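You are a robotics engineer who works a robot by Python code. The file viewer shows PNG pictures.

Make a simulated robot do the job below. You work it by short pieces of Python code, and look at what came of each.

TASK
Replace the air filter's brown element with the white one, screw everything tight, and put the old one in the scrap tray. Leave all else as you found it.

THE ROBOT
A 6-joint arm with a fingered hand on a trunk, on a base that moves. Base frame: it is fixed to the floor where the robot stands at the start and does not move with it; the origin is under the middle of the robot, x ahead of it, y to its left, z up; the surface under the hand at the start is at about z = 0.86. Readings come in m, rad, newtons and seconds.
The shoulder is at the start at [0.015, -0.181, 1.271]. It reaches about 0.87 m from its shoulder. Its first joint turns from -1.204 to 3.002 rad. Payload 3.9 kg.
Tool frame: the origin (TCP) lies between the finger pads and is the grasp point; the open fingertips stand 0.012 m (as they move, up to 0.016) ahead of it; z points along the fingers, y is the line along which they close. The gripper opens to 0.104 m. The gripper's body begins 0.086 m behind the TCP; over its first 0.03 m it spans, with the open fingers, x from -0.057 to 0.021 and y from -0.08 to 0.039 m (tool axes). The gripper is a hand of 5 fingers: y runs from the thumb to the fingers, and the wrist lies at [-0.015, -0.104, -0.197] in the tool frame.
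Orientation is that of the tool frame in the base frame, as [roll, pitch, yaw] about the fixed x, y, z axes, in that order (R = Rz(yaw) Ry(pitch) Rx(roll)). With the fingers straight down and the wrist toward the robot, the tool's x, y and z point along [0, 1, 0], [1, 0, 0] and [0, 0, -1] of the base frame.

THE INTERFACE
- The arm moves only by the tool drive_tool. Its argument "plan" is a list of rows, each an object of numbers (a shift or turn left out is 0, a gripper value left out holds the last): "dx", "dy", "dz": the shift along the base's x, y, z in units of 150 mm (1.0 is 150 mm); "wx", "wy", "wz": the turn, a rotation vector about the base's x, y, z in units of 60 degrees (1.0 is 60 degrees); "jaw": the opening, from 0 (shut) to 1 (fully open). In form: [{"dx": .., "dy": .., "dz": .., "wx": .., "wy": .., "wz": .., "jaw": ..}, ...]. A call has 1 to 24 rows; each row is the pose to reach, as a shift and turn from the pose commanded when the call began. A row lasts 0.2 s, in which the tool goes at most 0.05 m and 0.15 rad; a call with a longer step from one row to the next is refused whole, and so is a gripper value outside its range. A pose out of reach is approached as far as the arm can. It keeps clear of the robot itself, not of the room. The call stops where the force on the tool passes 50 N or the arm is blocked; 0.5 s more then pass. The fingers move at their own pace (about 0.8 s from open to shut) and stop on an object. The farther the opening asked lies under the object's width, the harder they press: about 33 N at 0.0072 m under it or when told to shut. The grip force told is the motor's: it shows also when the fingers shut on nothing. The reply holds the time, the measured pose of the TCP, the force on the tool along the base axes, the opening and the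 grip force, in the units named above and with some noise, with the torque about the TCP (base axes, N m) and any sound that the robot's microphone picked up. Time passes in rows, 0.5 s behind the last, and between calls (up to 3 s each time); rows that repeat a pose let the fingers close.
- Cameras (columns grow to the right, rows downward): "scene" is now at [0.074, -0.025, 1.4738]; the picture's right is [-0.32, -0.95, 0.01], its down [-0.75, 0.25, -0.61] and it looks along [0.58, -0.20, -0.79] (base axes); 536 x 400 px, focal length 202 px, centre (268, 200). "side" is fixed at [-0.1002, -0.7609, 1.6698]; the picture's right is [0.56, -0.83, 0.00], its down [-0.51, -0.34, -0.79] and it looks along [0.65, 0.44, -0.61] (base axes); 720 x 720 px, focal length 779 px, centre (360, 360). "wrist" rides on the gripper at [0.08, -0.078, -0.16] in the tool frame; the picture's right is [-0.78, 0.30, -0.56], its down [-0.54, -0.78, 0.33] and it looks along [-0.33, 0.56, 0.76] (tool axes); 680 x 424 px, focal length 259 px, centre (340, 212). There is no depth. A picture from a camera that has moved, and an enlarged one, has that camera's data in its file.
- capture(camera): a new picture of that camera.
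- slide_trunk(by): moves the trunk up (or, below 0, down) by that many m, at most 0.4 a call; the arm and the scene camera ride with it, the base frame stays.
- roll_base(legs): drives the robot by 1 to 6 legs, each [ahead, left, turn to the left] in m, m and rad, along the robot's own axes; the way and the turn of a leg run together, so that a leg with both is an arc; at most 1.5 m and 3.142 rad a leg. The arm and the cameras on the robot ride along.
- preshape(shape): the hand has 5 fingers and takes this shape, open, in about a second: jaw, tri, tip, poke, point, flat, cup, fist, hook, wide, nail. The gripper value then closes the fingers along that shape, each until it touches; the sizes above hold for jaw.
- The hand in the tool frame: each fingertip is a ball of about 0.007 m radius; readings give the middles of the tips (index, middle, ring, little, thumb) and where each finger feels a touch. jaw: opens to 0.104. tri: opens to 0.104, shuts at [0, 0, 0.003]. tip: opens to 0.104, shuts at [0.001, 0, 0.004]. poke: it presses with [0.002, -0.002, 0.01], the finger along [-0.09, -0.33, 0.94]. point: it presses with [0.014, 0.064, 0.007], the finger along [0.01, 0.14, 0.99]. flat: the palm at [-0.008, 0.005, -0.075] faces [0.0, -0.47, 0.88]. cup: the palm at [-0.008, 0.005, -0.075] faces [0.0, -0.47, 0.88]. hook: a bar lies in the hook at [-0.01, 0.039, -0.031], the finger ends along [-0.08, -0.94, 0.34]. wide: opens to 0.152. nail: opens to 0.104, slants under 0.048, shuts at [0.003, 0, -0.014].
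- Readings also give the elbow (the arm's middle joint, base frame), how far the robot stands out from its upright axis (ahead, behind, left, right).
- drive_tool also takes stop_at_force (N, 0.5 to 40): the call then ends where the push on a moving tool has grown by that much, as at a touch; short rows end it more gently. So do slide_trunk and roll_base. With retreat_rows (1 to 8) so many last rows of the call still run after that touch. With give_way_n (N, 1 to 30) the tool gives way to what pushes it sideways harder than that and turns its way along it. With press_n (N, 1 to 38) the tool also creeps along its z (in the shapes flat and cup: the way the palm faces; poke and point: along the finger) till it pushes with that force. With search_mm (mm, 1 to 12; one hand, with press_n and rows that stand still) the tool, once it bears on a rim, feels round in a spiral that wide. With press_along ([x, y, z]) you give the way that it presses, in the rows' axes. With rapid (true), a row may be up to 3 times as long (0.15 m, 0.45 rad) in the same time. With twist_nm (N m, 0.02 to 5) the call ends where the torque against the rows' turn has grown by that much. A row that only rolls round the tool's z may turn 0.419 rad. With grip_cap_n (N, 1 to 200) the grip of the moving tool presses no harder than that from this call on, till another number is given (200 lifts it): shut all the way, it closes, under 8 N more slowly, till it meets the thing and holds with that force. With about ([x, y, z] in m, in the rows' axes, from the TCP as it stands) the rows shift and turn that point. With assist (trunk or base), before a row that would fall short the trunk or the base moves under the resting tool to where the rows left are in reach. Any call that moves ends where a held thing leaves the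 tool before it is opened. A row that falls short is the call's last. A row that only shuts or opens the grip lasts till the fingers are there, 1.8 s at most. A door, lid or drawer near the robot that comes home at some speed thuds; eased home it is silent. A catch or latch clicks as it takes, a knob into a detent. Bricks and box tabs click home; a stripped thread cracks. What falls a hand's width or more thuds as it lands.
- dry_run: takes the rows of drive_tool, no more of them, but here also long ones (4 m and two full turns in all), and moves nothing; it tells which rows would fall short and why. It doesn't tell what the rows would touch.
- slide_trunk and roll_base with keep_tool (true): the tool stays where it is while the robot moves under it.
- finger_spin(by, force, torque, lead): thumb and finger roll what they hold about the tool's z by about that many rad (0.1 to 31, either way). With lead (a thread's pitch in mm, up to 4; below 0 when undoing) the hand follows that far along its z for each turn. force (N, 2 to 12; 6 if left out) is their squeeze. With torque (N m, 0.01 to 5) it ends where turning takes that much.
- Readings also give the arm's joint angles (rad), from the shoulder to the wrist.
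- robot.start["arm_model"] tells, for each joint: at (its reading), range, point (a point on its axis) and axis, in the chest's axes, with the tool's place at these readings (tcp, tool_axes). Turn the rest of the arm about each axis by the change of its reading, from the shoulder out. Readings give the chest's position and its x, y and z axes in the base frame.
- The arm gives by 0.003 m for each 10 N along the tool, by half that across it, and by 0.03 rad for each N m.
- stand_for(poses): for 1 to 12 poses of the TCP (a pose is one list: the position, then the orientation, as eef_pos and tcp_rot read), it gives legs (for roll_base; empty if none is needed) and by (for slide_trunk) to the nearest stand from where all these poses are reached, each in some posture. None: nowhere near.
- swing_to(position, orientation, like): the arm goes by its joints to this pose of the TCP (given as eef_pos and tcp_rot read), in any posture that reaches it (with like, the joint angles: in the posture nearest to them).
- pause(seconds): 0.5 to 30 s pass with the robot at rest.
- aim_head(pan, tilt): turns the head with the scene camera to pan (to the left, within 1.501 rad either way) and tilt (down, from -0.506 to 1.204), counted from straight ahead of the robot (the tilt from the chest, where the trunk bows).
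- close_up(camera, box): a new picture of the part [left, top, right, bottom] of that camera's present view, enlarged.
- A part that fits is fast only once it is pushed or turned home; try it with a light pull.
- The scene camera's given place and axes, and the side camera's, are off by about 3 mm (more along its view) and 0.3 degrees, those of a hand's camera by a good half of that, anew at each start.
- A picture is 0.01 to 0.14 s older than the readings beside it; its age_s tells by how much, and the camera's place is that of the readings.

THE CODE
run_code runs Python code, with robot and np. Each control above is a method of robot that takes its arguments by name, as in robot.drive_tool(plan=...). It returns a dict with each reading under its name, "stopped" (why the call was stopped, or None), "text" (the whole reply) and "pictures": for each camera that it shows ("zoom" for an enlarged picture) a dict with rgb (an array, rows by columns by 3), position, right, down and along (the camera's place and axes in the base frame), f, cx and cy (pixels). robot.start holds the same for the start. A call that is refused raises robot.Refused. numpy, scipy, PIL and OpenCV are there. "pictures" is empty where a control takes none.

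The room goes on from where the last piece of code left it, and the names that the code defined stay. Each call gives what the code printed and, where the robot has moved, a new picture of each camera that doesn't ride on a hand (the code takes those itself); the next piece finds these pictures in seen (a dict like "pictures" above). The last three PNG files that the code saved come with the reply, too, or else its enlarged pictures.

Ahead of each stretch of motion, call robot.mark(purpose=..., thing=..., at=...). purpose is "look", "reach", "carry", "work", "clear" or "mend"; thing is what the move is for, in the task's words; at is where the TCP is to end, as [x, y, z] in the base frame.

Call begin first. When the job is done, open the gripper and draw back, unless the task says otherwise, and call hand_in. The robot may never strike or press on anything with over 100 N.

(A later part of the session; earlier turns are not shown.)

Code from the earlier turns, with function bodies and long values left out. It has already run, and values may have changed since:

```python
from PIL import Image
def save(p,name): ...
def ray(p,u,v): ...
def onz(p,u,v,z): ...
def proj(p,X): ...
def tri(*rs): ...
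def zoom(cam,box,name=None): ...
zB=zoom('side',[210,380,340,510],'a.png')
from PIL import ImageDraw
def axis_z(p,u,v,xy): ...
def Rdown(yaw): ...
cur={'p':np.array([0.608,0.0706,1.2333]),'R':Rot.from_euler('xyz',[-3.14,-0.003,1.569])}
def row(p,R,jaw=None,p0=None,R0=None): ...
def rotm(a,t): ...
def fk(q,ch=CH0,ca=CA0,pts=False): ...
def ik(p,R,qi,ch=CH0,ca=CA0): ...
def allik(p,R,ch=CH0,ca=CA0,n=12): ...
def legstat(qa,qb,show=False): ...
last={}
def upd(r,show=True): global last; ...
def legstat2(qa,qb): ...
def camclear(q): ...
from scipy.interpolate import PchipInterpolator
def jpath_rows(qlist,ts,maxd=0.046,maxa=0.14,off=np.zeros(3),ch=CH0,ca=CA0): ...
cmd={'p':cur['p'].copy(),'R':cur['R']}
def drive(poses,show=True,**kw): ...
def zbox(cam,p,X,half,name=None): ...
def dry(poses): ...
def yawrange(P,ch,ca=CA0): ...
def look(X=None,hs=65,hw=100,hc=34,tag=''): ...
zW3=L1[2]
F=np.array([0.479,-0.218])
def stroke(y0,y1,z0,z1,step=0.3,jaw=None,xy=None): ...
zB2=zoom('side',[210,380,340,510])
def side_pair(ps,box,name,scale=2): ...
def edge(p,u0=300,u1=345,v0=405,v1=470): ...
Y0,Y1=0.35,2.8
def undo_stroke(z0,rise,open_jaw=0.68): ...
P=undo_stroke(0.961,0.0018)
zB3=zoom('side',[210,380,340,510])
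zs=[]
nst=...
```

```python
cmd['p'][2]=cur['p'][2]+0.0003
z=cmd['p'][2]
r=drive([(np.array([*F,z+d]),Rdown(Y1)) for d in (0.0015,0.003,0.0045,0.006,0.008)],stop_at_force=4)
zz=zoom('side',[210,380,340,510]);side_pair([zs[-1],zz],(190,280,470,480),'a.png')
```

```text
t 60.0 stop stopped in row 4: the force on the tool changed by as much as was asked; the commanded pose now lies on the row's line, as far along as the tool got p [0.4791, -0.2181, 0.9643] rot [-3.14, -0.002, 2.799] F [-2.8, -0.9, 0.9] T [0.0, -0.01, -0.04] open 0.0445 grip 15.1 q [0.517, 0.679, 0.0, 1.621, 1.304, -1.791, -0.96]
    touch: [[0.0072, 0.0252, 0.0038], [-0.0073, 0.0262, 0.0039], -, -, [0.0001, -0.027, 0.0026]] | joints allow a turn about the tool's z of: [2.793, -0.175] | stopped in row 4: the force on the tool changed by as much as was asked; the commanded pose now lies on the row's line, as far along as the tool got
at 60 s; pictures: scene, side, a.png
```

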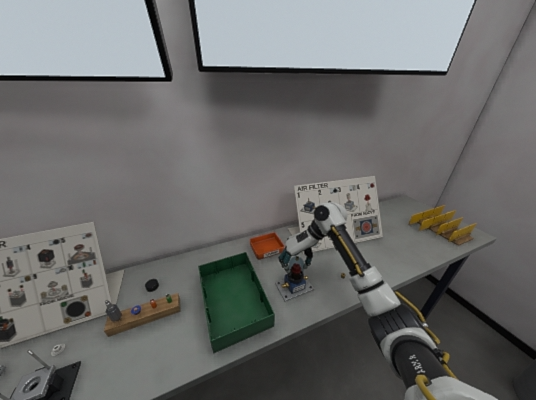

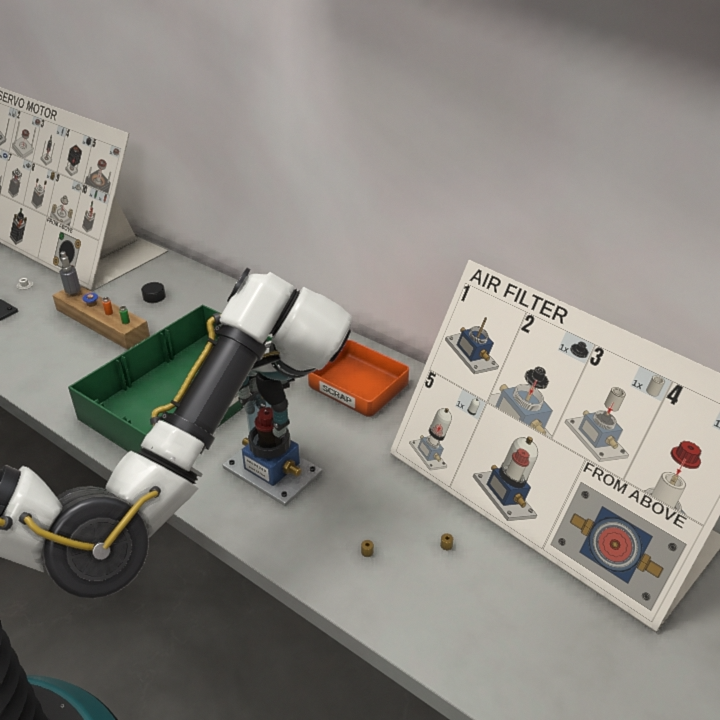

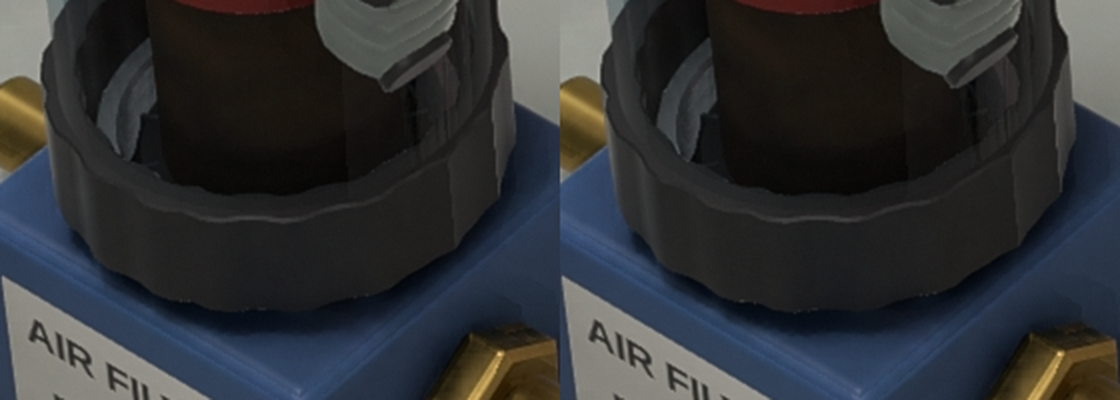

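```python
def collar_v(p):
    a=p['rgb'][330:400,305:345].astype(float).mean(2).mean(1)
    from scipy.ndimage import gaussian_filter1d as g
    h=g(a,0.8)-g(a,4)
    return 330+int(np.argmax(h[20:]))+20
print([collar_v(p) for p in (zB,zB2,zB3,zs[-1],zz)])
cmd['p']=np.array([*F,cur['p'][2]]);cmd['R']=Rdown(Y1)
zs=[]
for k in range(3):
    z0=0.9605+0.0008*nst
    r=drive(undo_stroke(z0,0.0035)); nst+=1
    zs.append(zoom('side',[210,380,340,510])); print(nst,z0,collar_v(zs[-1]))
    if r['stopped'] or r['eef_pos'][2]>z0+0.0024: break
side_pair(zs[-3:],(190,280,470,480),'a.png')
```

```text
[399, 399, 395, 389, 389]
t 67.3 stop None p [0.4794, -0.2164, 0.9672] rot [3.141, -0.003, 2.799] F [0.6, 0.7, -5.2] T [-0.05, -0.02, -0.04] open 0.0437 grip 15.4 q [0.518, 0.686, 0.0, 1.63, 1.316, -1.791, -0.949]
    mean force: [-0.03, 0.62, -4.52] | touch: [[0.0085, 0.0244, 0.0045], [-0.0071, 0.0251, 0.0039], -, -, [-0.0002, -0.0281, 0.0039]] | joints allow a turn about the tool's z of: [2.793, -0.175]
6 0.9645 387
at 67 s; pictures: scene, side, a.png
```

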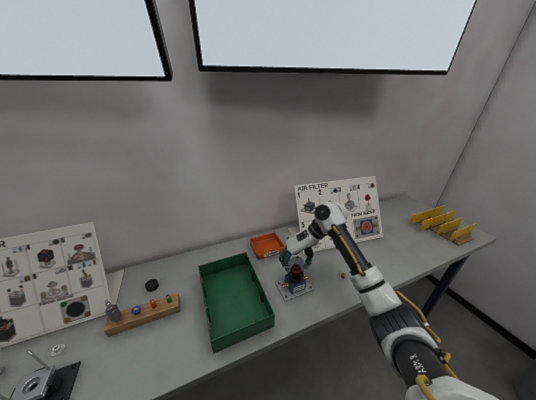

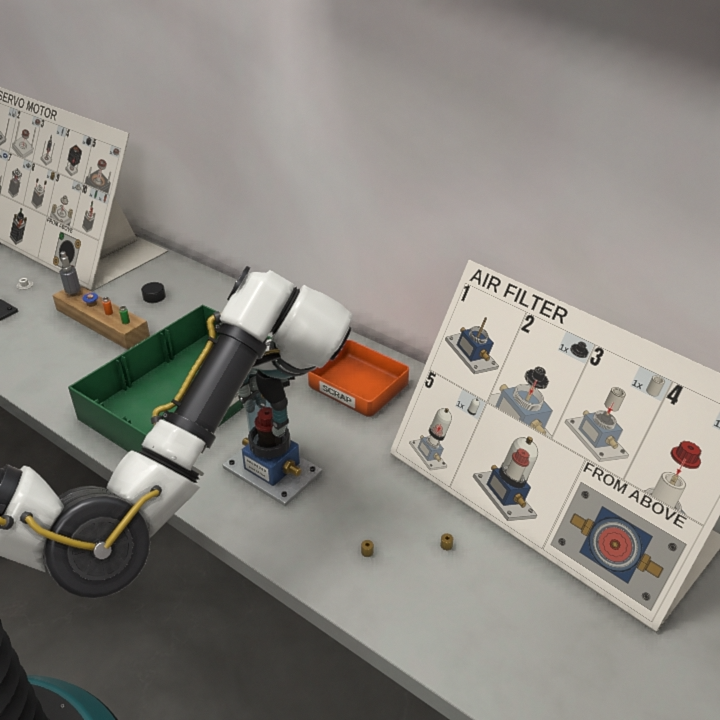

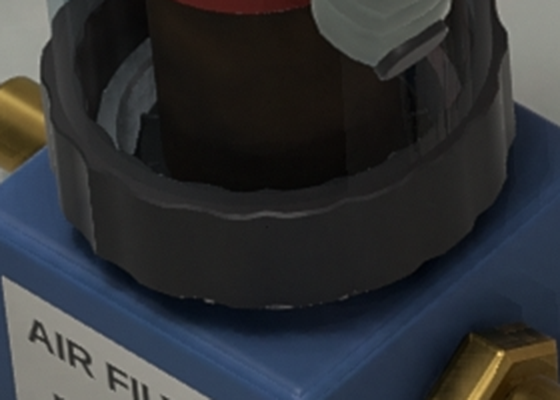

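```python
pv=387
for k in range(4):
    z0=0.9605+0.0008*nst
    r=drive(undo_stroke(z0,0.0035)); nst+=1
    zs.append(zoom('side',[210,380,340,510])); v=collar_v(zs[-1]); print(nst,z0,v)
    if r['stopped'] or r['mean force'][2]>-1.5 or pv-v>4: break
    pv=v
side_pair(zs[-3:],(190,280,470,480),'a.png')
```

```text
t 74.8 stop None p [0.4798, -0.2161, 0.9677] rot [3.137, -0.001, 2.808] F [-1.2, -0.7, -3.8] T [-0.06, 0.01, -0.03] open 0.0444 grip 15.4 q [0.522, 0.684, 0.0, 1.625, 1.316, -1.796, -0.958]
    mean force: [-2.29, 0.4, -3.3] | touch: [[0.0068, 0.0241, 0.0046], [-0.0081, 0.025, 0.0038], -, -, [0.0004, -0.0283, 0.0028]] | joints allow a turn about the tool's z of: [2.793, -0.175]
7 0.9653 384
t 82.3 stop None p [0.4789, -0.2172, 0.9706] rot [-3.141, 0.002, 2.802] F [-0.5, 0.2, 0.2] T [0.02, -0.02, -0.03] open 0.0449 grip 14.7 q [0.529, 0.682, 0.0, 1.627, 1.311, -1.801, -0.951]
    mean force: [-0.02, 0.3, -0.75] | touch: [[0.0082, 0.0258, 0.0043], [-0.0074, 0.0251, 0.0037], -, -, [0.0008, -0.0267, 0.0034]] | joints allow a turn about the tool's z of: [2.793, -0.175]
8 0.9661000000000001 370
at 82 s; pictures: scene, side, a.png
```

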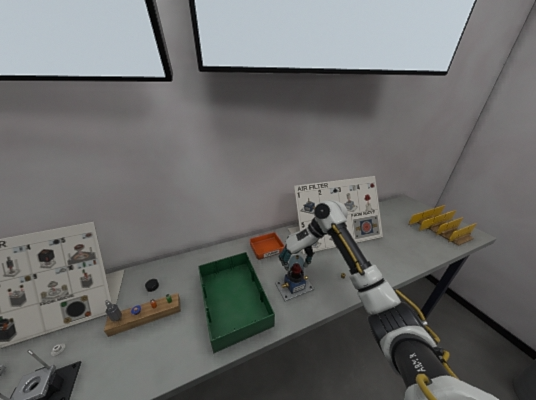

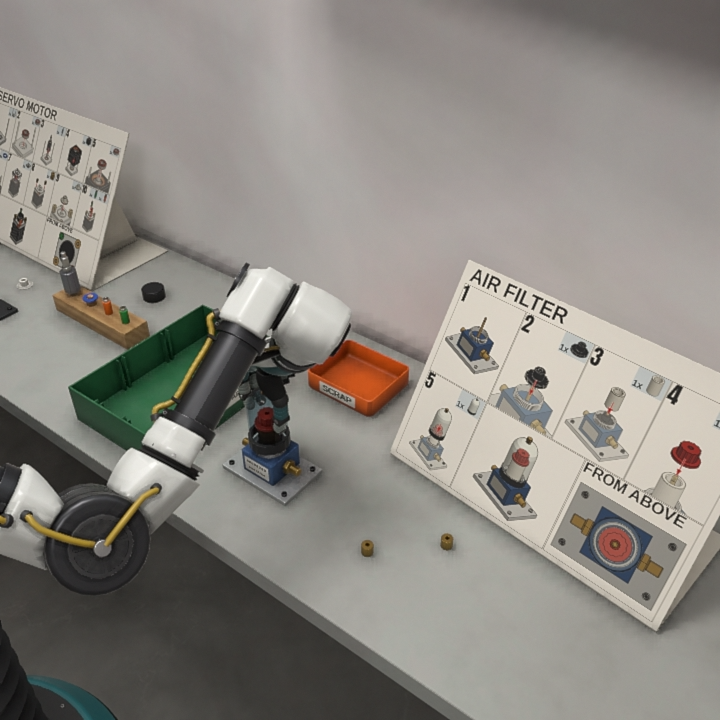

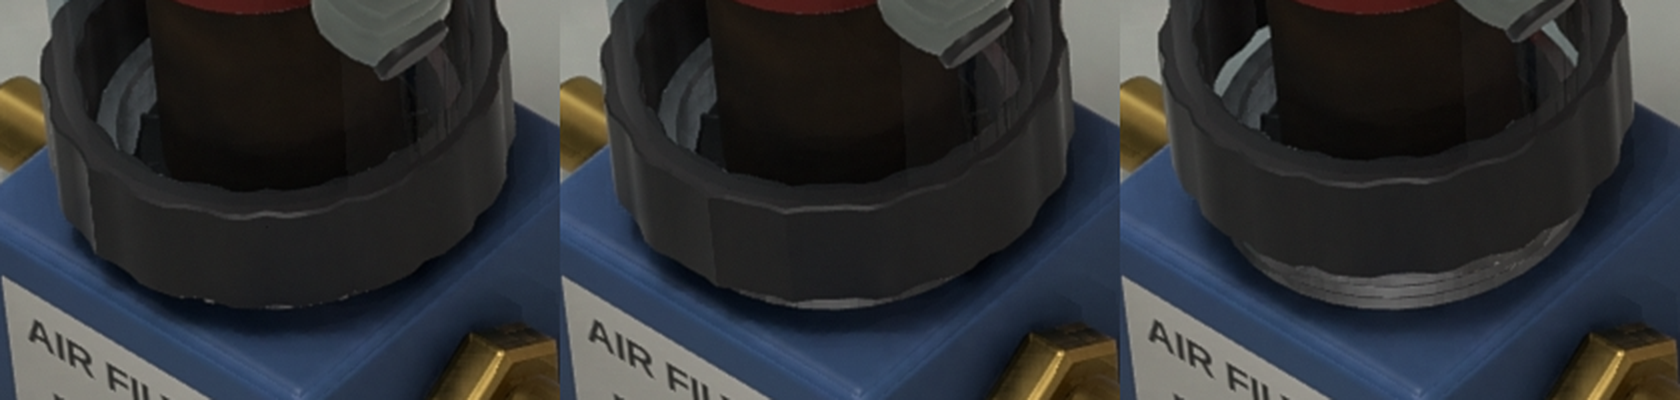

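```python
def spline(way,maxd=0.04,maxa=0.14,n=None,ease=True):
    # way: list of (xyz,yaw[,jaw]); starts from the commanded pose; corners rounded
    y0=cmd['R'].as_euler('xyz')[2]
    if y0<-1.5:y0+=2*np.pi
    pts=np.array([[*cmd['p'],y0]]+[[*w[0],w[1]] for w in way])
    seg=np.maximum(np.linalg.norm(np.diff(pts[:,:3],axis=0),axis=1)/maxd,np.abs(np.diff(pts[:,3]))/maxa)
    t=np.r_[0,np.cumsum(np.maximum(seg,1e-3))]
    f=PchipInterpolator(t,pts,axis=0);S=np.linspace(0,t[-1],400);X=f(S)
    c=np.r_[0,np.cumsum(np.maximum(np.linalg.norm(np.diff(X[:,:3],axis=0),axis=1)/maxd,np.abs(np.diff(X[:,3]))/maxa))]
    n=n or int(np.ceil(c[-1]*(1.2 if ease else 1)))
    u=np.linspace(0,1,n+1)[1:]
    if ease: u=u-0.2*np.sin(2*np.pi*u)/(2*np.pi)*1.0
    ss=np.interp(u*c[-1],c,S)
    out=[]
    for s in ss:
        x=f(s);k=min(np.searchsorted(t,s-1e-9),len(way));w=way[max(k-1,0)]
        out.append((x[:3],Rdown(x[3]),w[2] if len(w)>2 else None))
    return out
BW=np.array([0.52,-0.36])
cmd['p']=np.array([*F,0.9706])
P=spline([([*F,1.0],2.75),([*F,1.036],2.62),([0.49,-0.27,1.046],2.4),([0.517,-0.35,1.0],2.08),([*BW,0.93],2.0)],maxd=0.03)
print(len(P),dry(P))
for p in P: print(p[0])
robot.mark(purpose='carry',thing='air filter bowl',at=[*BW,0.915])
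r=drive(P)
L=look([*BW,0.9])
```

```text
12 every row is in reach
[ 0.479  -0.218   0.9907]
[ 0.479 -0.218  1.012]
[ 0.479  -0.218   1.0347]
[ 0.4824 -0.2353  1.0428]
[ 0.4882 -0.2628  1.0458]
[ 0.4962 -0.2909  1.0426]
[ 0.505  -0.3168  1.0316]
[ 0.513  -0.3387  1.0157]
[ 0.5176 -0.3519  0.9942]
[ 0.5191 -0.3568  0.9712]
[ 0.5198 -0.3593  0.9501]
[ 0.52 -0.36  0.93]
t 85.5 stop None p [0.5185, -0.3587, 0.9287] rot [-3.141, 0.003, 2.005] F [0.1, -0.2, 0.0] T [0.0, 0.0, -0.02] open 0.0439 grip 14.5 q [0.476, 0.803, 0.0, 1.365, 1.091, -1.333, -0.578]
    touch: [[0.0081, 0.0249, 0.0033], [-0.0069, 0.0236, 0.0044], -, -, [0.0012, -0.0273, 0.0036]] | joints allow a turn about the tool's z of: [2.793, -0.698]
at 86 s; pictures: scene, side, a.png, b.png, c.png
```

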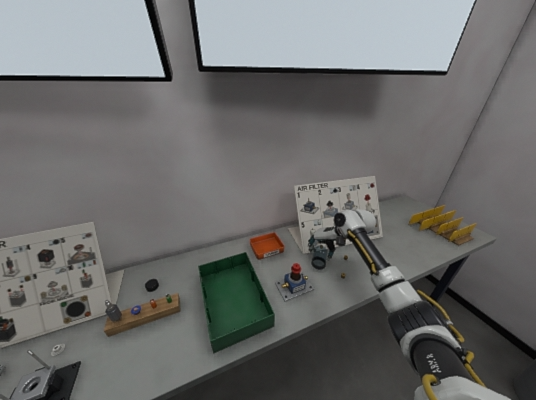

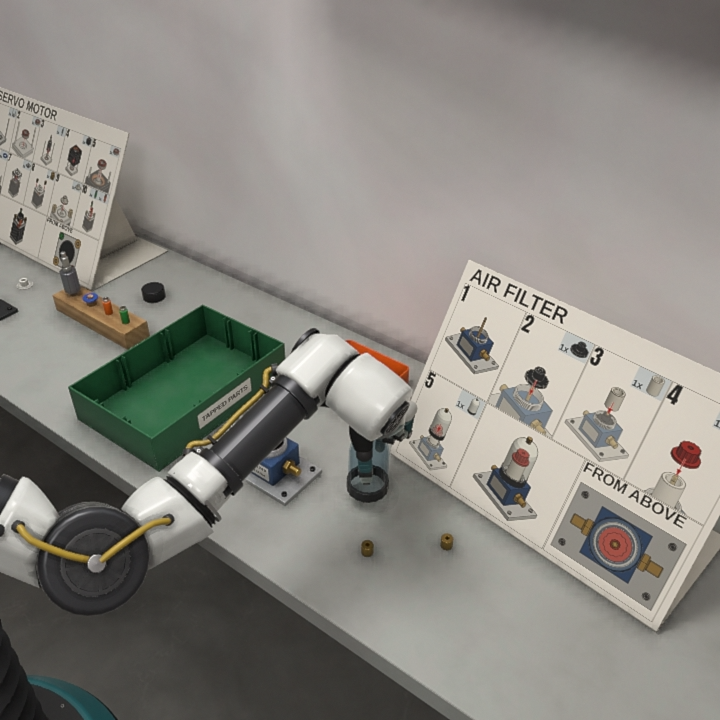

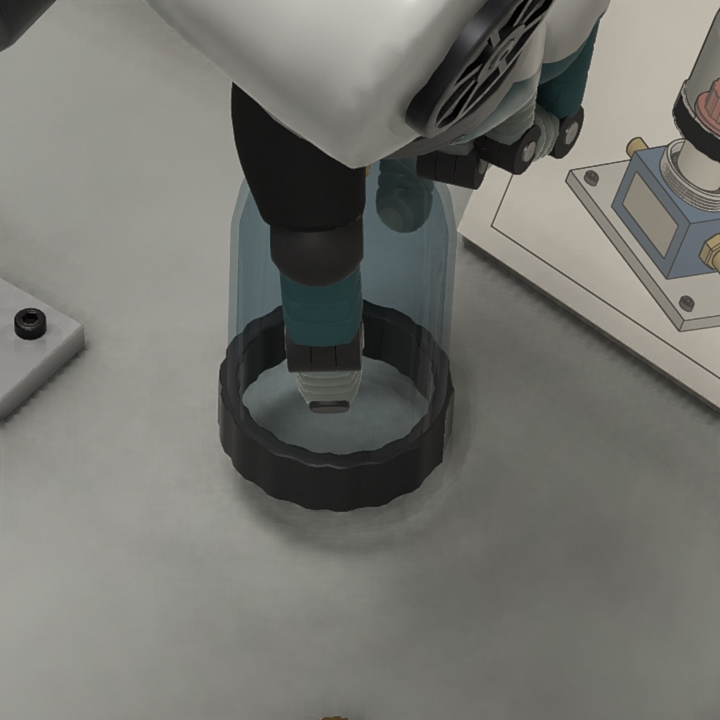

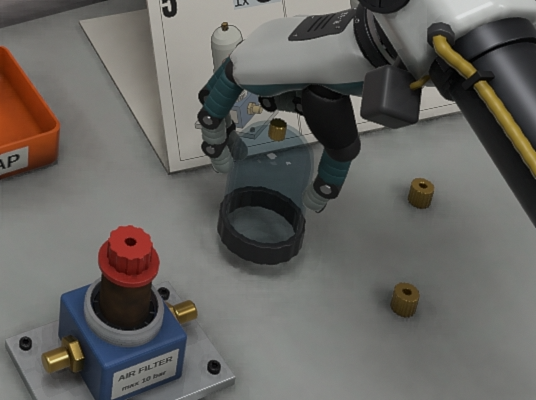

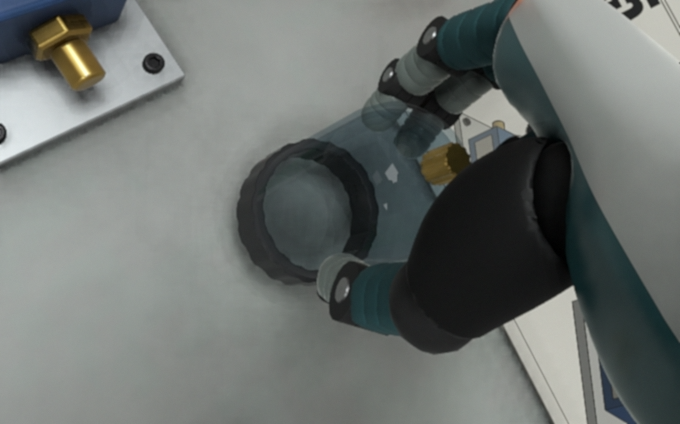

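```python
r=drive([(np.array([*BW,z]),Rdown(2.0)) for z in np.arange(0.926,0.9059,-0.003)],stop_at_force=3)
L=look([*BW,0.9])
```

```text
t 87.5 stop stopped in row 7: the force on the tool changed by as much as was asked; the commanded pose now lies on the row's line, as far along as the tool got p [0.5211, -0.3595, 0.914] rot [3.14, 0.003, 2.004] F [0.1, 0.2, 0.6] T [0.0, -0.05, -0.01] open 0.0439 grip 14.9 q [0.476, 0.784, 0.0, 1.328, 1.08, -1.311, -0.609]
    touch: [[0.008, 0.0242, 0.0043], [-0.0066, 0.0235, 0.0041], -, -, [0.0008, -0.0266, 0.0035]] | joints allow a turn about the tool's z of: [2.793, -0.698] | stopped in row 7: the force on the tool changed by as much as was asked; the commanded pose now lies on the row's line, as far along as the tool got
at 88 s; pictures: scene, side, a.png, b.png, c.png
```

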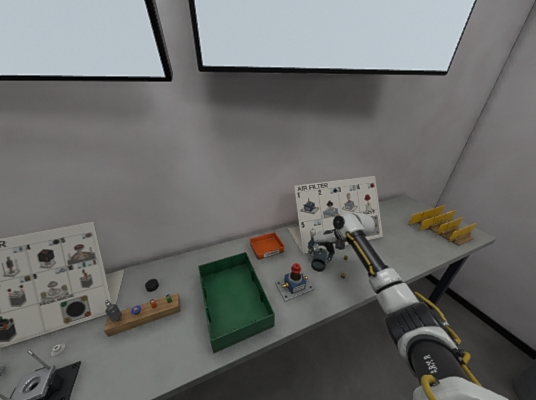

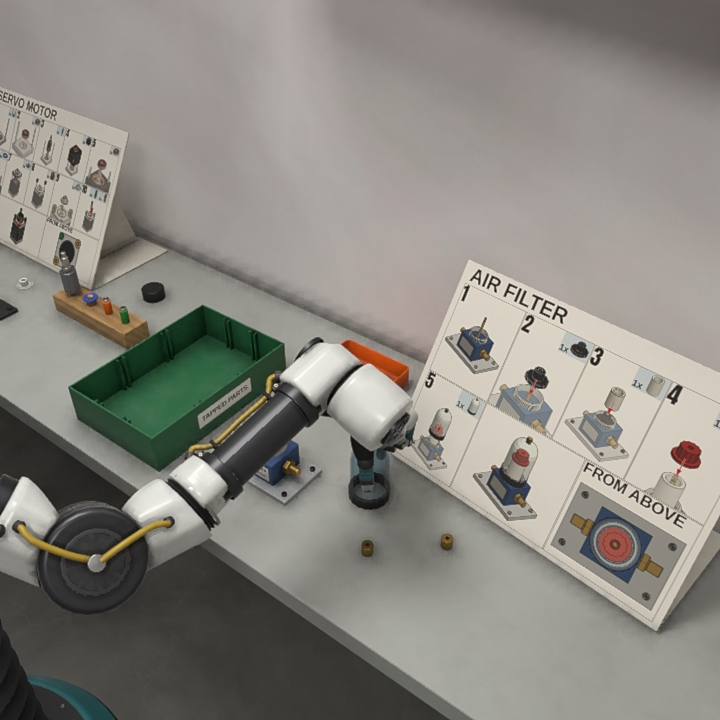

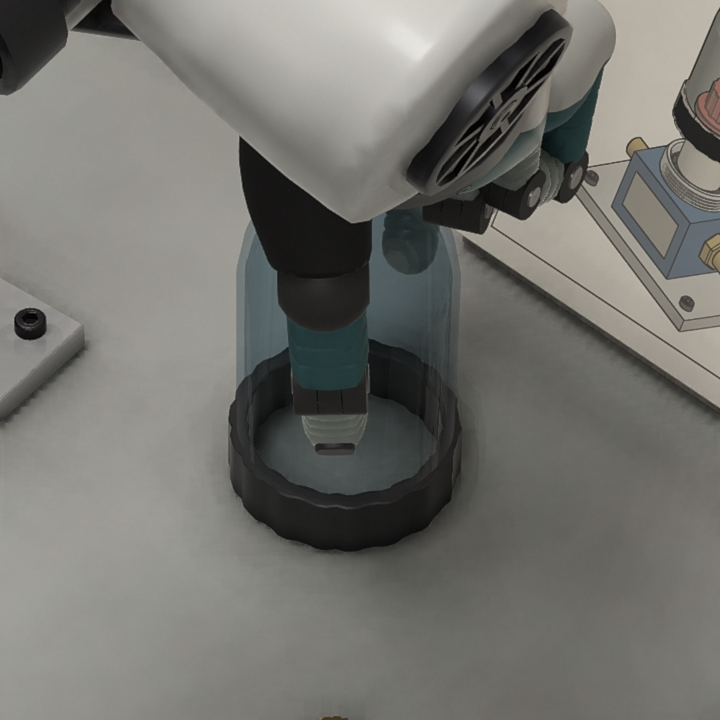

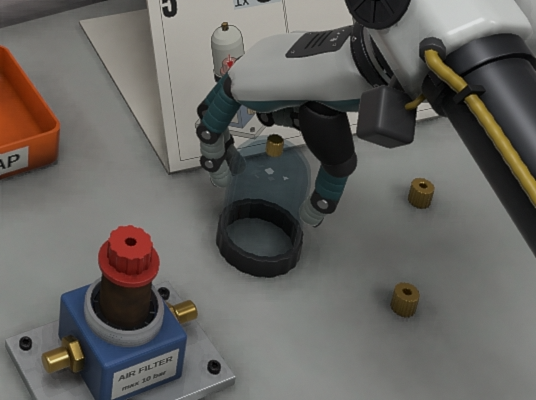

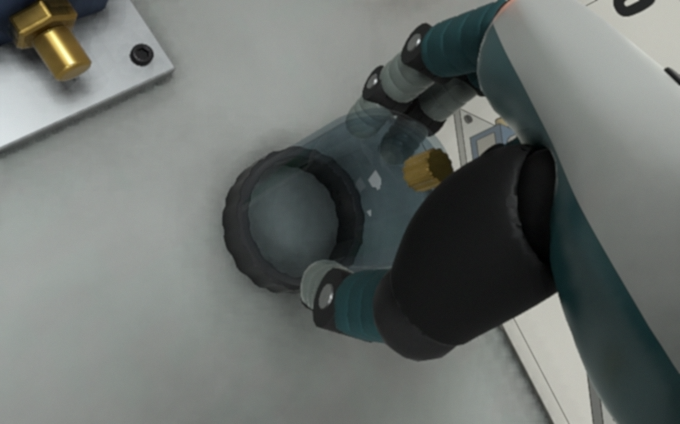

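```python
BWp=cur['p'].copy()
robot.mark(purpose='clear',thing='air filter bowl',at=[*BWp[:2],0.99])
P=[(cmd['p'].copy(),cmd['R'],0.72)]
P+=spline([([*BWp[:2],0.95],2.0,0.72),([0.518,-0.352,0.992],1.93,0.72),([0.495,-0.275,1.012],1.62,0.6),([*F,1.0],1.35,0.48)],maxd=0.035)
print(len(P),dry(P))
r=drive(P[:4])
robot.mark(purpose='reach',thing='red nut',at=[*F,0.9685])
r=drive(P[4:])
r=upd(robot.preshape(shape='tip'));print(r['fingertips'])
L=look([*F,0.96],hs=60,hw=60)
```

```text
9 every row is in reach
t 89.8 stop None p [0.5157, -0.3497, 0.9934] rot [3.141, -0.002, 1.915] F [0.4, -0.1, -0.7] T [-0.01, 0.02, -0.03] open 0.0603 grip 0.1 q [0.483, 0.876, 0.0, 1.534, 1.086, -1.403, -0.344]
    joints allow a turn about the tool's z of: [2.443, -0.873]
t 91.4 stop None p [0.4786, -0.2181, 1.0003] rot [3.141, -0.002, 1.351] F [-0.3, -0.4, 0.6] T [0.0, -0.01, -0.01] open 0.0484 grip 0.0 q [0.325, 0.482, 0.0, 2.075, 0.325, -1.719, 0.386]
    joints allow a turn about the tool's z of: [1.222, -1.571]
t 92.3 stop None p [0.4787, -0.2186, 0.9996] rot [-3.14, -0.002, 1.346] F [0.1, 0.8, -0.3] T [0.02, 0.02, -0.02] open 0.0991 grip 0.2 q [0.325, 0.478, 0.0, 2.073, 0.321, -1.721, 0.386]
[[0.0, 0.0594, 0.0025], [-0.0088, -0.0029, -0.0416], [-0.0247, -0.0066, -0.0553], [-0.0353, -0.0083, -0.0619], [0.0, -0.059, 0.0009]]
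at 92 s; pictures: scene, side, a.png, b.png, c.png
```

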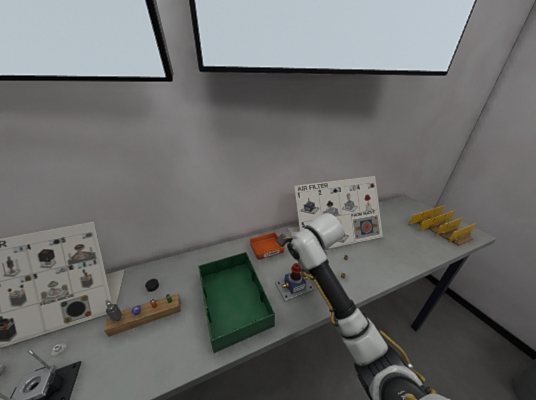

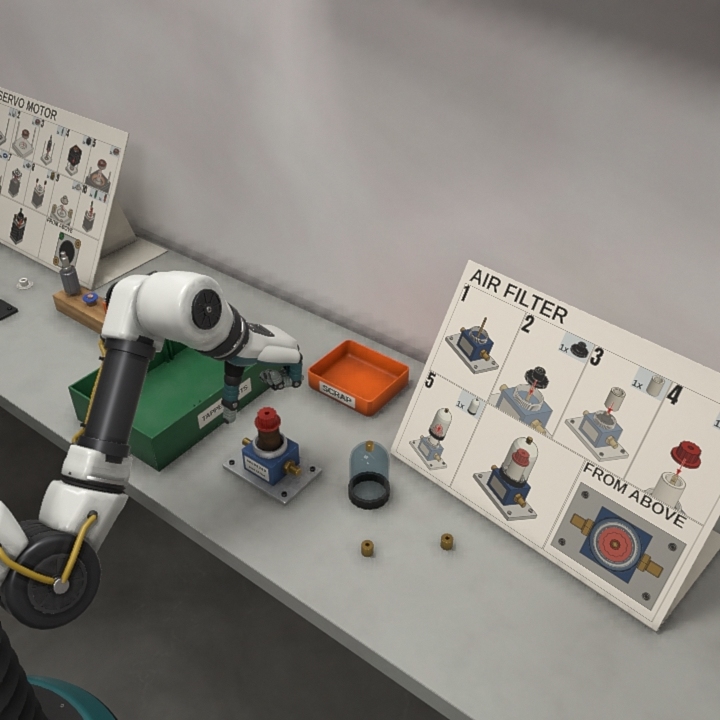

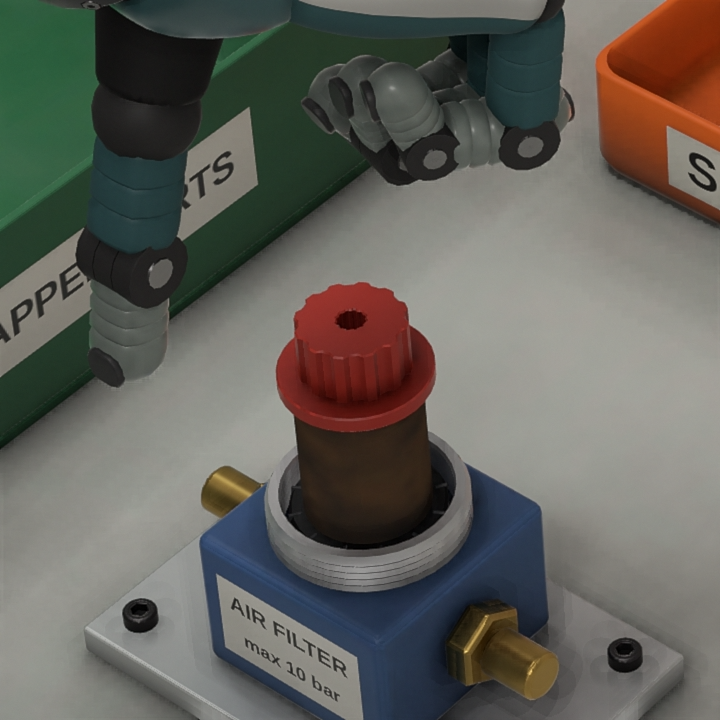

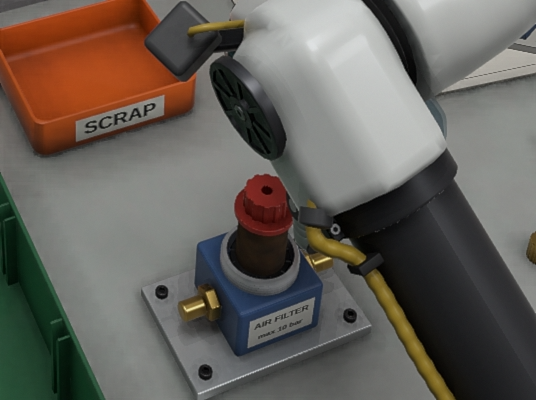

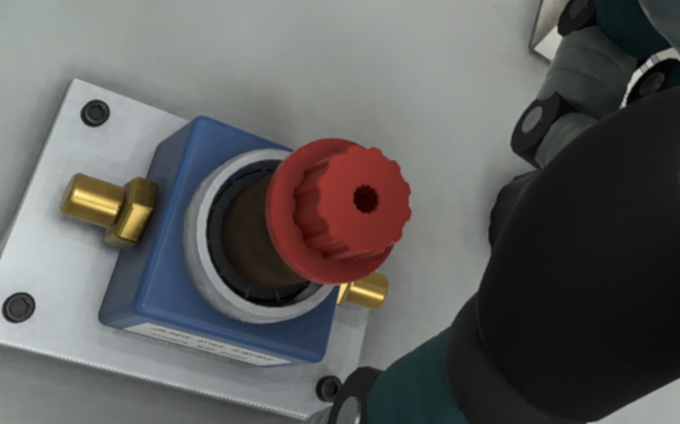

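```python
Lnut=L
print(tri(ray(L[2],366,199),ray(L[0],351,320)),tri(ray(L[2],366,199),ray(zW3,361,203)),onz(L[2],366,199,0.9725))
zN0=zoom('side',[210,380,340,510])
P=[(np.array([*F,z]),Rdown(1.35),j) for z,j in ((0.995,0.75),(0.987,0.55),(0.979,0.42),(0.973,0.38),(0.970,0.38),(0.9688,0.38))]
r=drive(P);print(r['fingertips'])
L=look([*F,0.96],hs=60,hw=60)
```

```text
(array([ 0.4791, -0.2175,  0.9727]), [0.0009023183409691723, 0.0009023183409690429]) (array([ 0.4795, -0.2173,  0.9739]), [0.00013513303946937607, 0.0001351330394692748]) [ 0.48   -0.2181  0.9725]
t 94.5 stop None p [0.4783, -0.2184, 0.9681] rot [-3.141, -0.002, 1.348] F [-0.1, -0.3, -0.6] T [0.0, -0.03, 0.03] open 0.0397 grip 0.1 q [0.264, 0.454, 0.0, 2.039, 0.284, -1.63, 0.37]
    joints allow a turn about the tool's z of: [1.396, -1.745]
[[0.0001, 0.0272, 0.0045], [-0.0088, -0.004, -0.0471], [-0.0247, -0.0066, -0.0553], [-0.0353, -0.0083, -0.0619], [0.0008, -0.0266, 0.0038]]
at 95 s; pictures: scene, side, a.png, b.png, c.png
```

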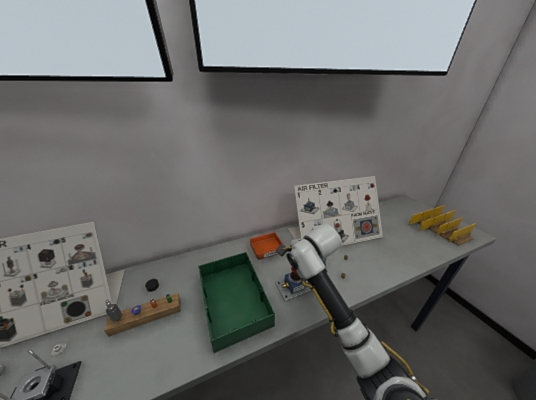

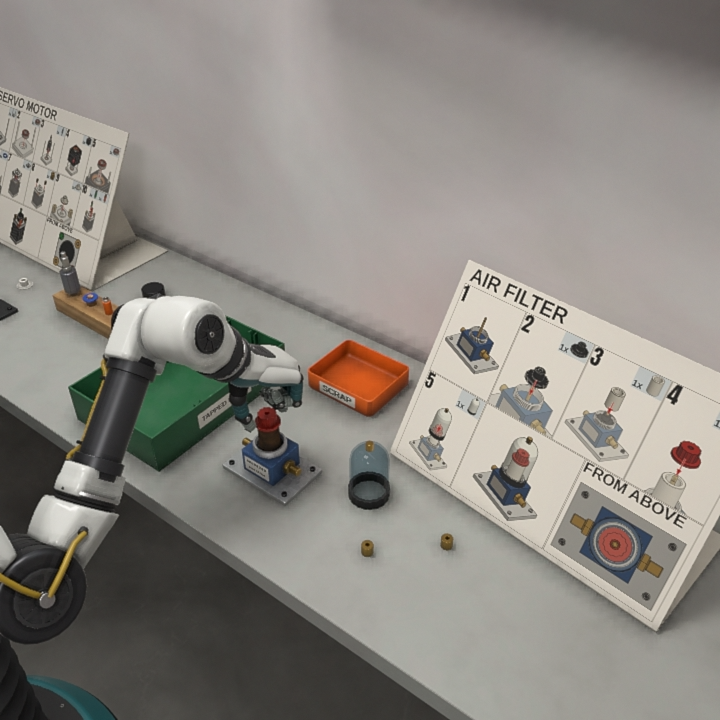

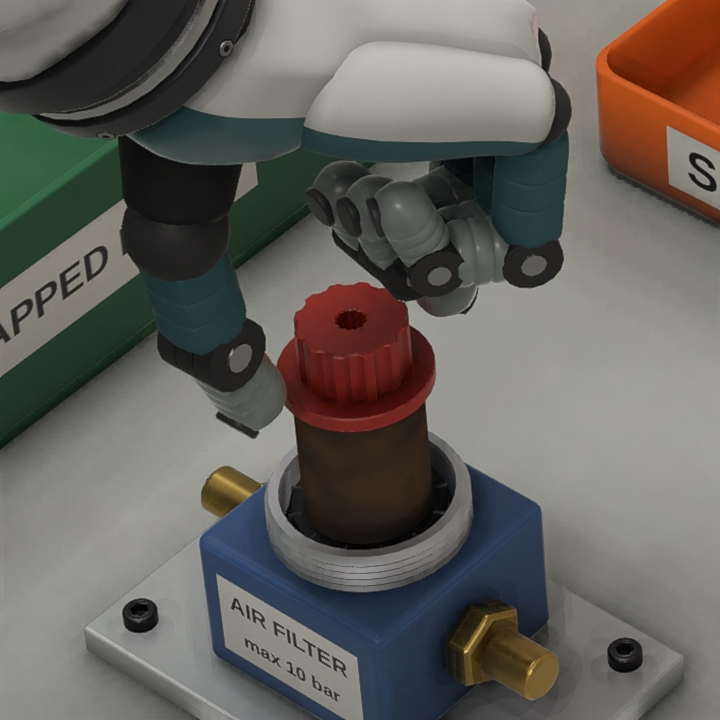

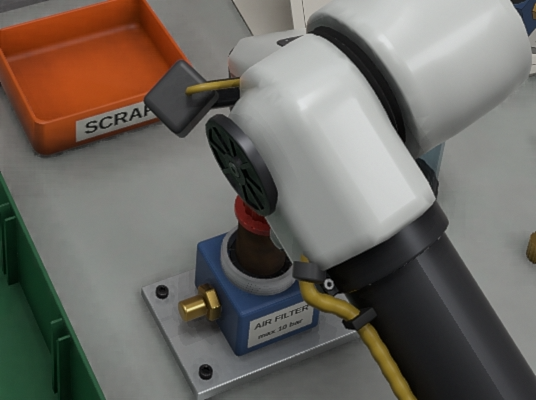

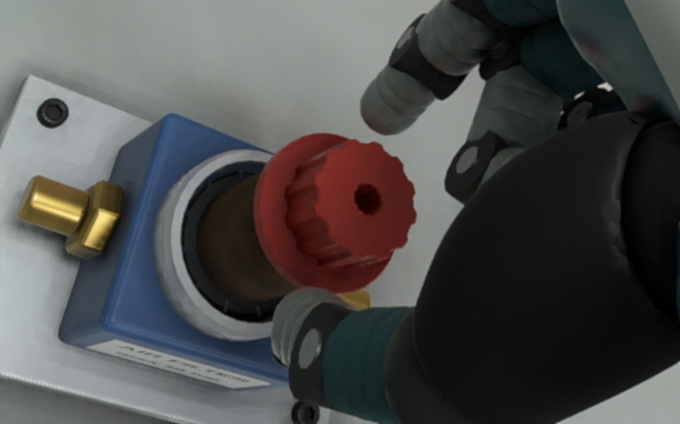

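```python
def sync():
    cmd['p']=cur['p'].copy();cmd['R']=cur['R']
cmd['p']=cur['p'].copy()
F=np.array([0.4792,-0.2178])
robot.mark(purpose='work',thing='red nut (unscrew)',at=[*F,0.9697])
r=drive([(np.array([*F,0.9697]),Rdown(1.35),0.33),(np.array([*F,0.9697]),Rdown(1.35),0.0)],grip_cap_n=25);print(r['fingertips'])
yaw=1.35
for y in (1.47,1.62,1.9):
    r=drive(stroke(yaw,y,0.9697,0.9697,0.1),twist_nm=0.6);yaw=y;print(r['fingertips'][0],r['fingertips'][4])
    if r['stopped']:break
zN1=zoom('side',[210,380,340,510]);side_pair([zN0,zN1],(220,120,420,320),'a.png',3)
```

```text
t 95.8 stop None p [0.4797, -0.2143, 0.9682] rot [-3.141, -0.004, 1.35] F [1.2, 3.0, -1.2] T [-0.01, 0.05, 0.03] open 0.0216 grip 25.3 q [0.269, 0.443, 0.0, 2.039, 0.281, -1.635, 0.367]
    touch: [[-0.0004, 0.0116, 0.0029], -, -, -, [-0.0019, -0.0128, 0.0021]] | joints allow a turn about the tool's z of: [1.396, -1.745]
[[0.0002, 0.0155, 0.0036], [-0.0091, -0.0038, -0.0532], [-0.0247, -0.0059, -0.0604], [-0.0364, -0.0072, -0.0657], [-0.0007, -0.0174, 0.0021]]
t 96.5 stop None p [0.4807, -0.2158, 0.9684] rot [-3.138, -0.003, 1.463] F [0.8, 3.9, -0.4] T [0.0, 0.0, -0.04] open 0.0212 grip 25.1 q [0.257, 0.51, 0.0, 2.04, 0.403, -1.597, 0.307]
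    touch: [[-0.0004, 0.0121, 0.0028], -, -, -, [0.0025, -0.0118, 0.003]] | joints allow a turn about the tool's z of: [1.396, -1.571]
[0.0002, 0.0155, 0.0036] [0.0051, -0.0155, 0.0023]
t 97.3 stop None p [0.4802, -0.2156, 0.9684] rot [-3.141, -0.002, 1.612] F [1.5, 5.5, -0.4] T [0.0, 0.03, -0.04] open 0.0213 grip 24.9 q [0.239, 0.592, 0.0, 2.039, 0.557, -1.538, 0.22]
    touch: [[-0.0004, 0.0122, 0.0032], -, -, -, [0.0019, -0.0119, 0.0022]] | joints allow a turn about the tool's z of: [1.571, -1.396]
[0.0002, 0.0155, 0.0036] [0.0045, -0.0161, 0.0018]
t 98.2 stop None p [0.4792, -0.2152, 0.9683] rot [-3.139, -0.003, 1.895] F [-2.9, 5.6, 0.3] T [0.05, 0.0, -0.06] open 0.0207 grip 24.8 q [0.244, 0.709, 0.0, 1.995, 0.836, -1.461, -0.007]
    touch: [[-0.0002, 0.0122, 0.0029], -, -, -, [0.0008, -0.0116, 0.0015]] | joints allow a turn about the tool's z of: [1.92, -1.222]
[0.0002, 0.0155, 0.0036] [0.0029, -0.0155, 0.0012]
at 98 s; pictures: scene, side, a.png
```

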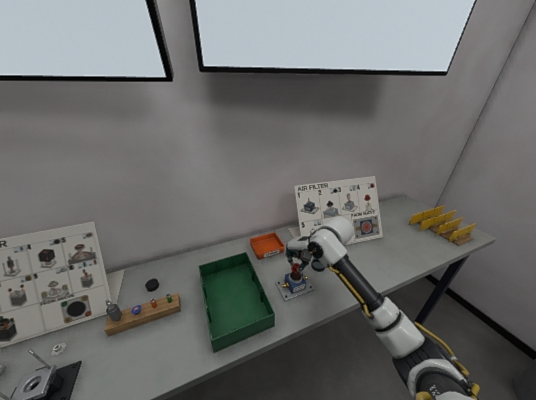

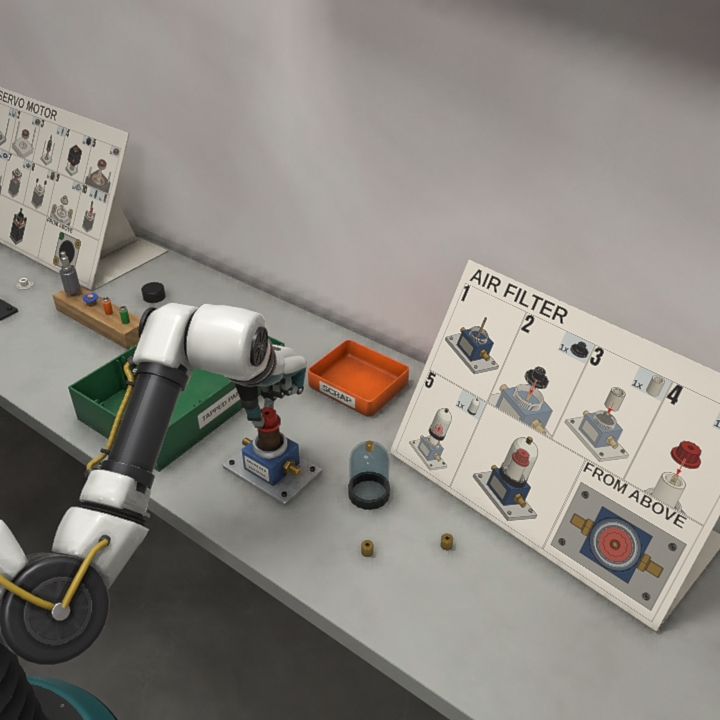

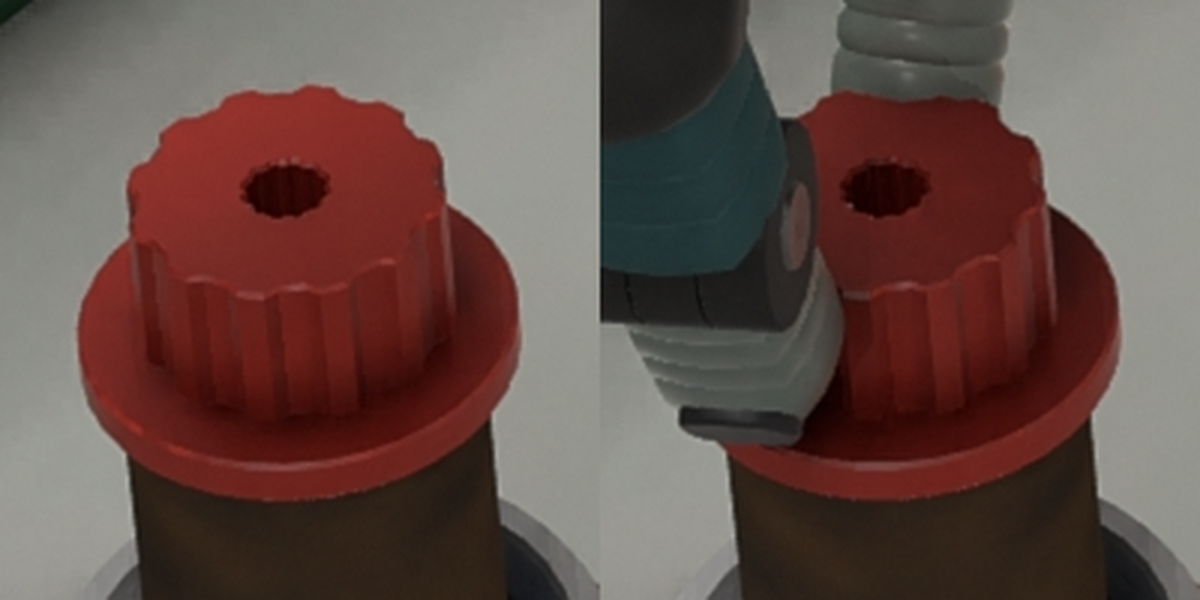

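```python
L=look([*F,0.96],hs=45,hw=50)
def mark_img(p,pts,name):
    im=Image.fromarray(p['rgb']).copy();d=ImageDraw.Draw(im)
    for X,c in pts:
        X=np.atleast_2d(X)
        if len(X)==1:
            u,v=proj(p,X[0]);d.line([u-5,v,u+5,v],fill=c);d.line([u,v-5,u,v+5],fill=c)
        else: d.line([tuple(proj(p,x)) for x in X],fill=c)
    im.save(name)
def circ(c,r,R=None,n=48):
    a=np.linspace(0,2*np.pi,n+1);P=np.c_[r*np.cos(a),r*np.sin(a),0*a]
    if R is not None:P=R.apply(P)
    return P+np.array(c)
mark_img(L[2],[([*F,0.9727],'yellow'),([*cur['p'][:2],0.9727],'cyan'),(cur['p']+cur['R'].apply(last['fingertips'][0]),'white'),(cur['p']+cur['R'].apply(last['fingertips'][4]),'white')],'c.png')
```

```text
at 98 s; pictures: a.png, b.png, c.png
```

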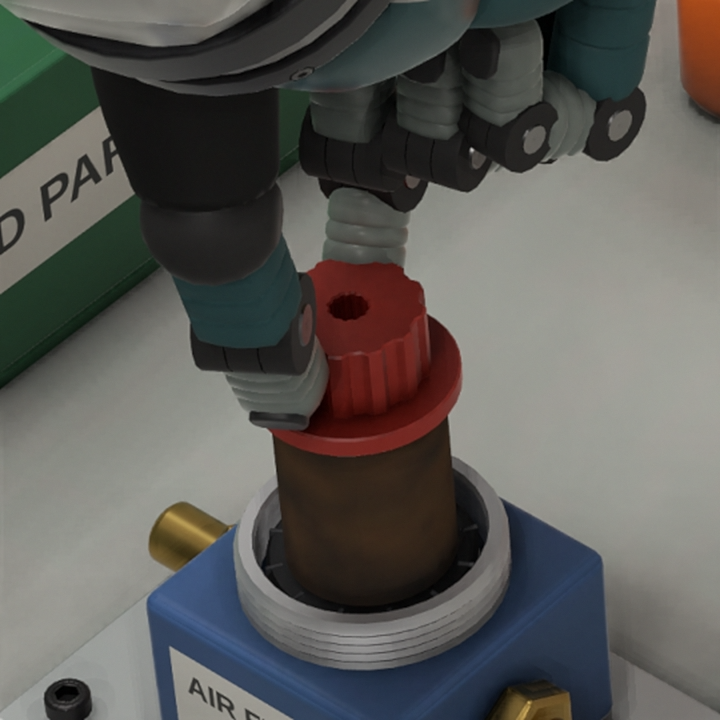

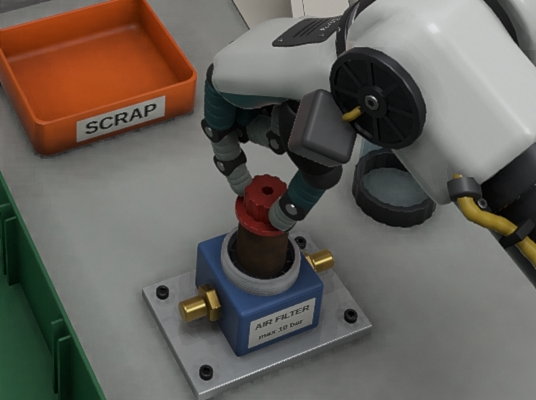

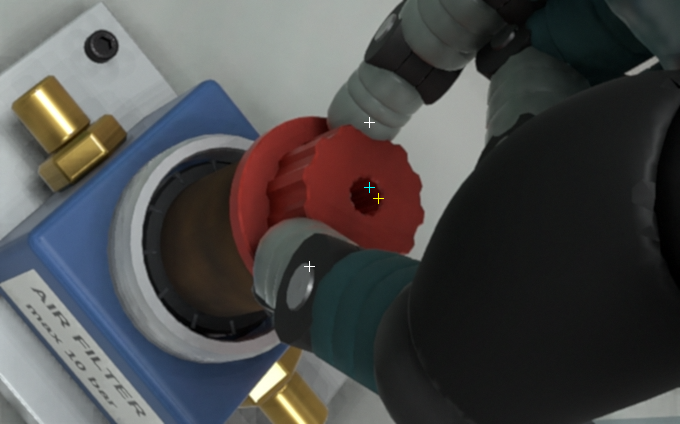

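```python
r=upd(robot.finger_spin(by=-12.5,force=7,lead=-1.0));print(r['fingertips'])
zN2=zoom('side',[210,380,340,510]);side_pair([zN0,zN2],(220,120,420,320),'a.png',3)
```

```text
t 163.4 stop None p [0.4782, -0.2164, 0.9739] rot [3.129, -0.009, 2.764] F [0.8, -0.1, 0.3] T [-0.01, -0.02, 0.0] open 0.0296 grip 0.1 q [0.52, 0.696, 0.0, 1.637, 1.328, -1.777, -0.908]
    mean force: [-0.34, -0.06, -0.22] | fingers rolled: -9.25 | strokes: 6
[[0.0003, 0.0227, 0.0039], [-0.0096, -0.0033, -0.0483], [-0.0248, -0.007, -0.056], [-0.0373, -0.0092, -0.0618], [-0.0004, -0.0235, 0.0029]]
at 163 s; pictures: scene, side, a.png
```

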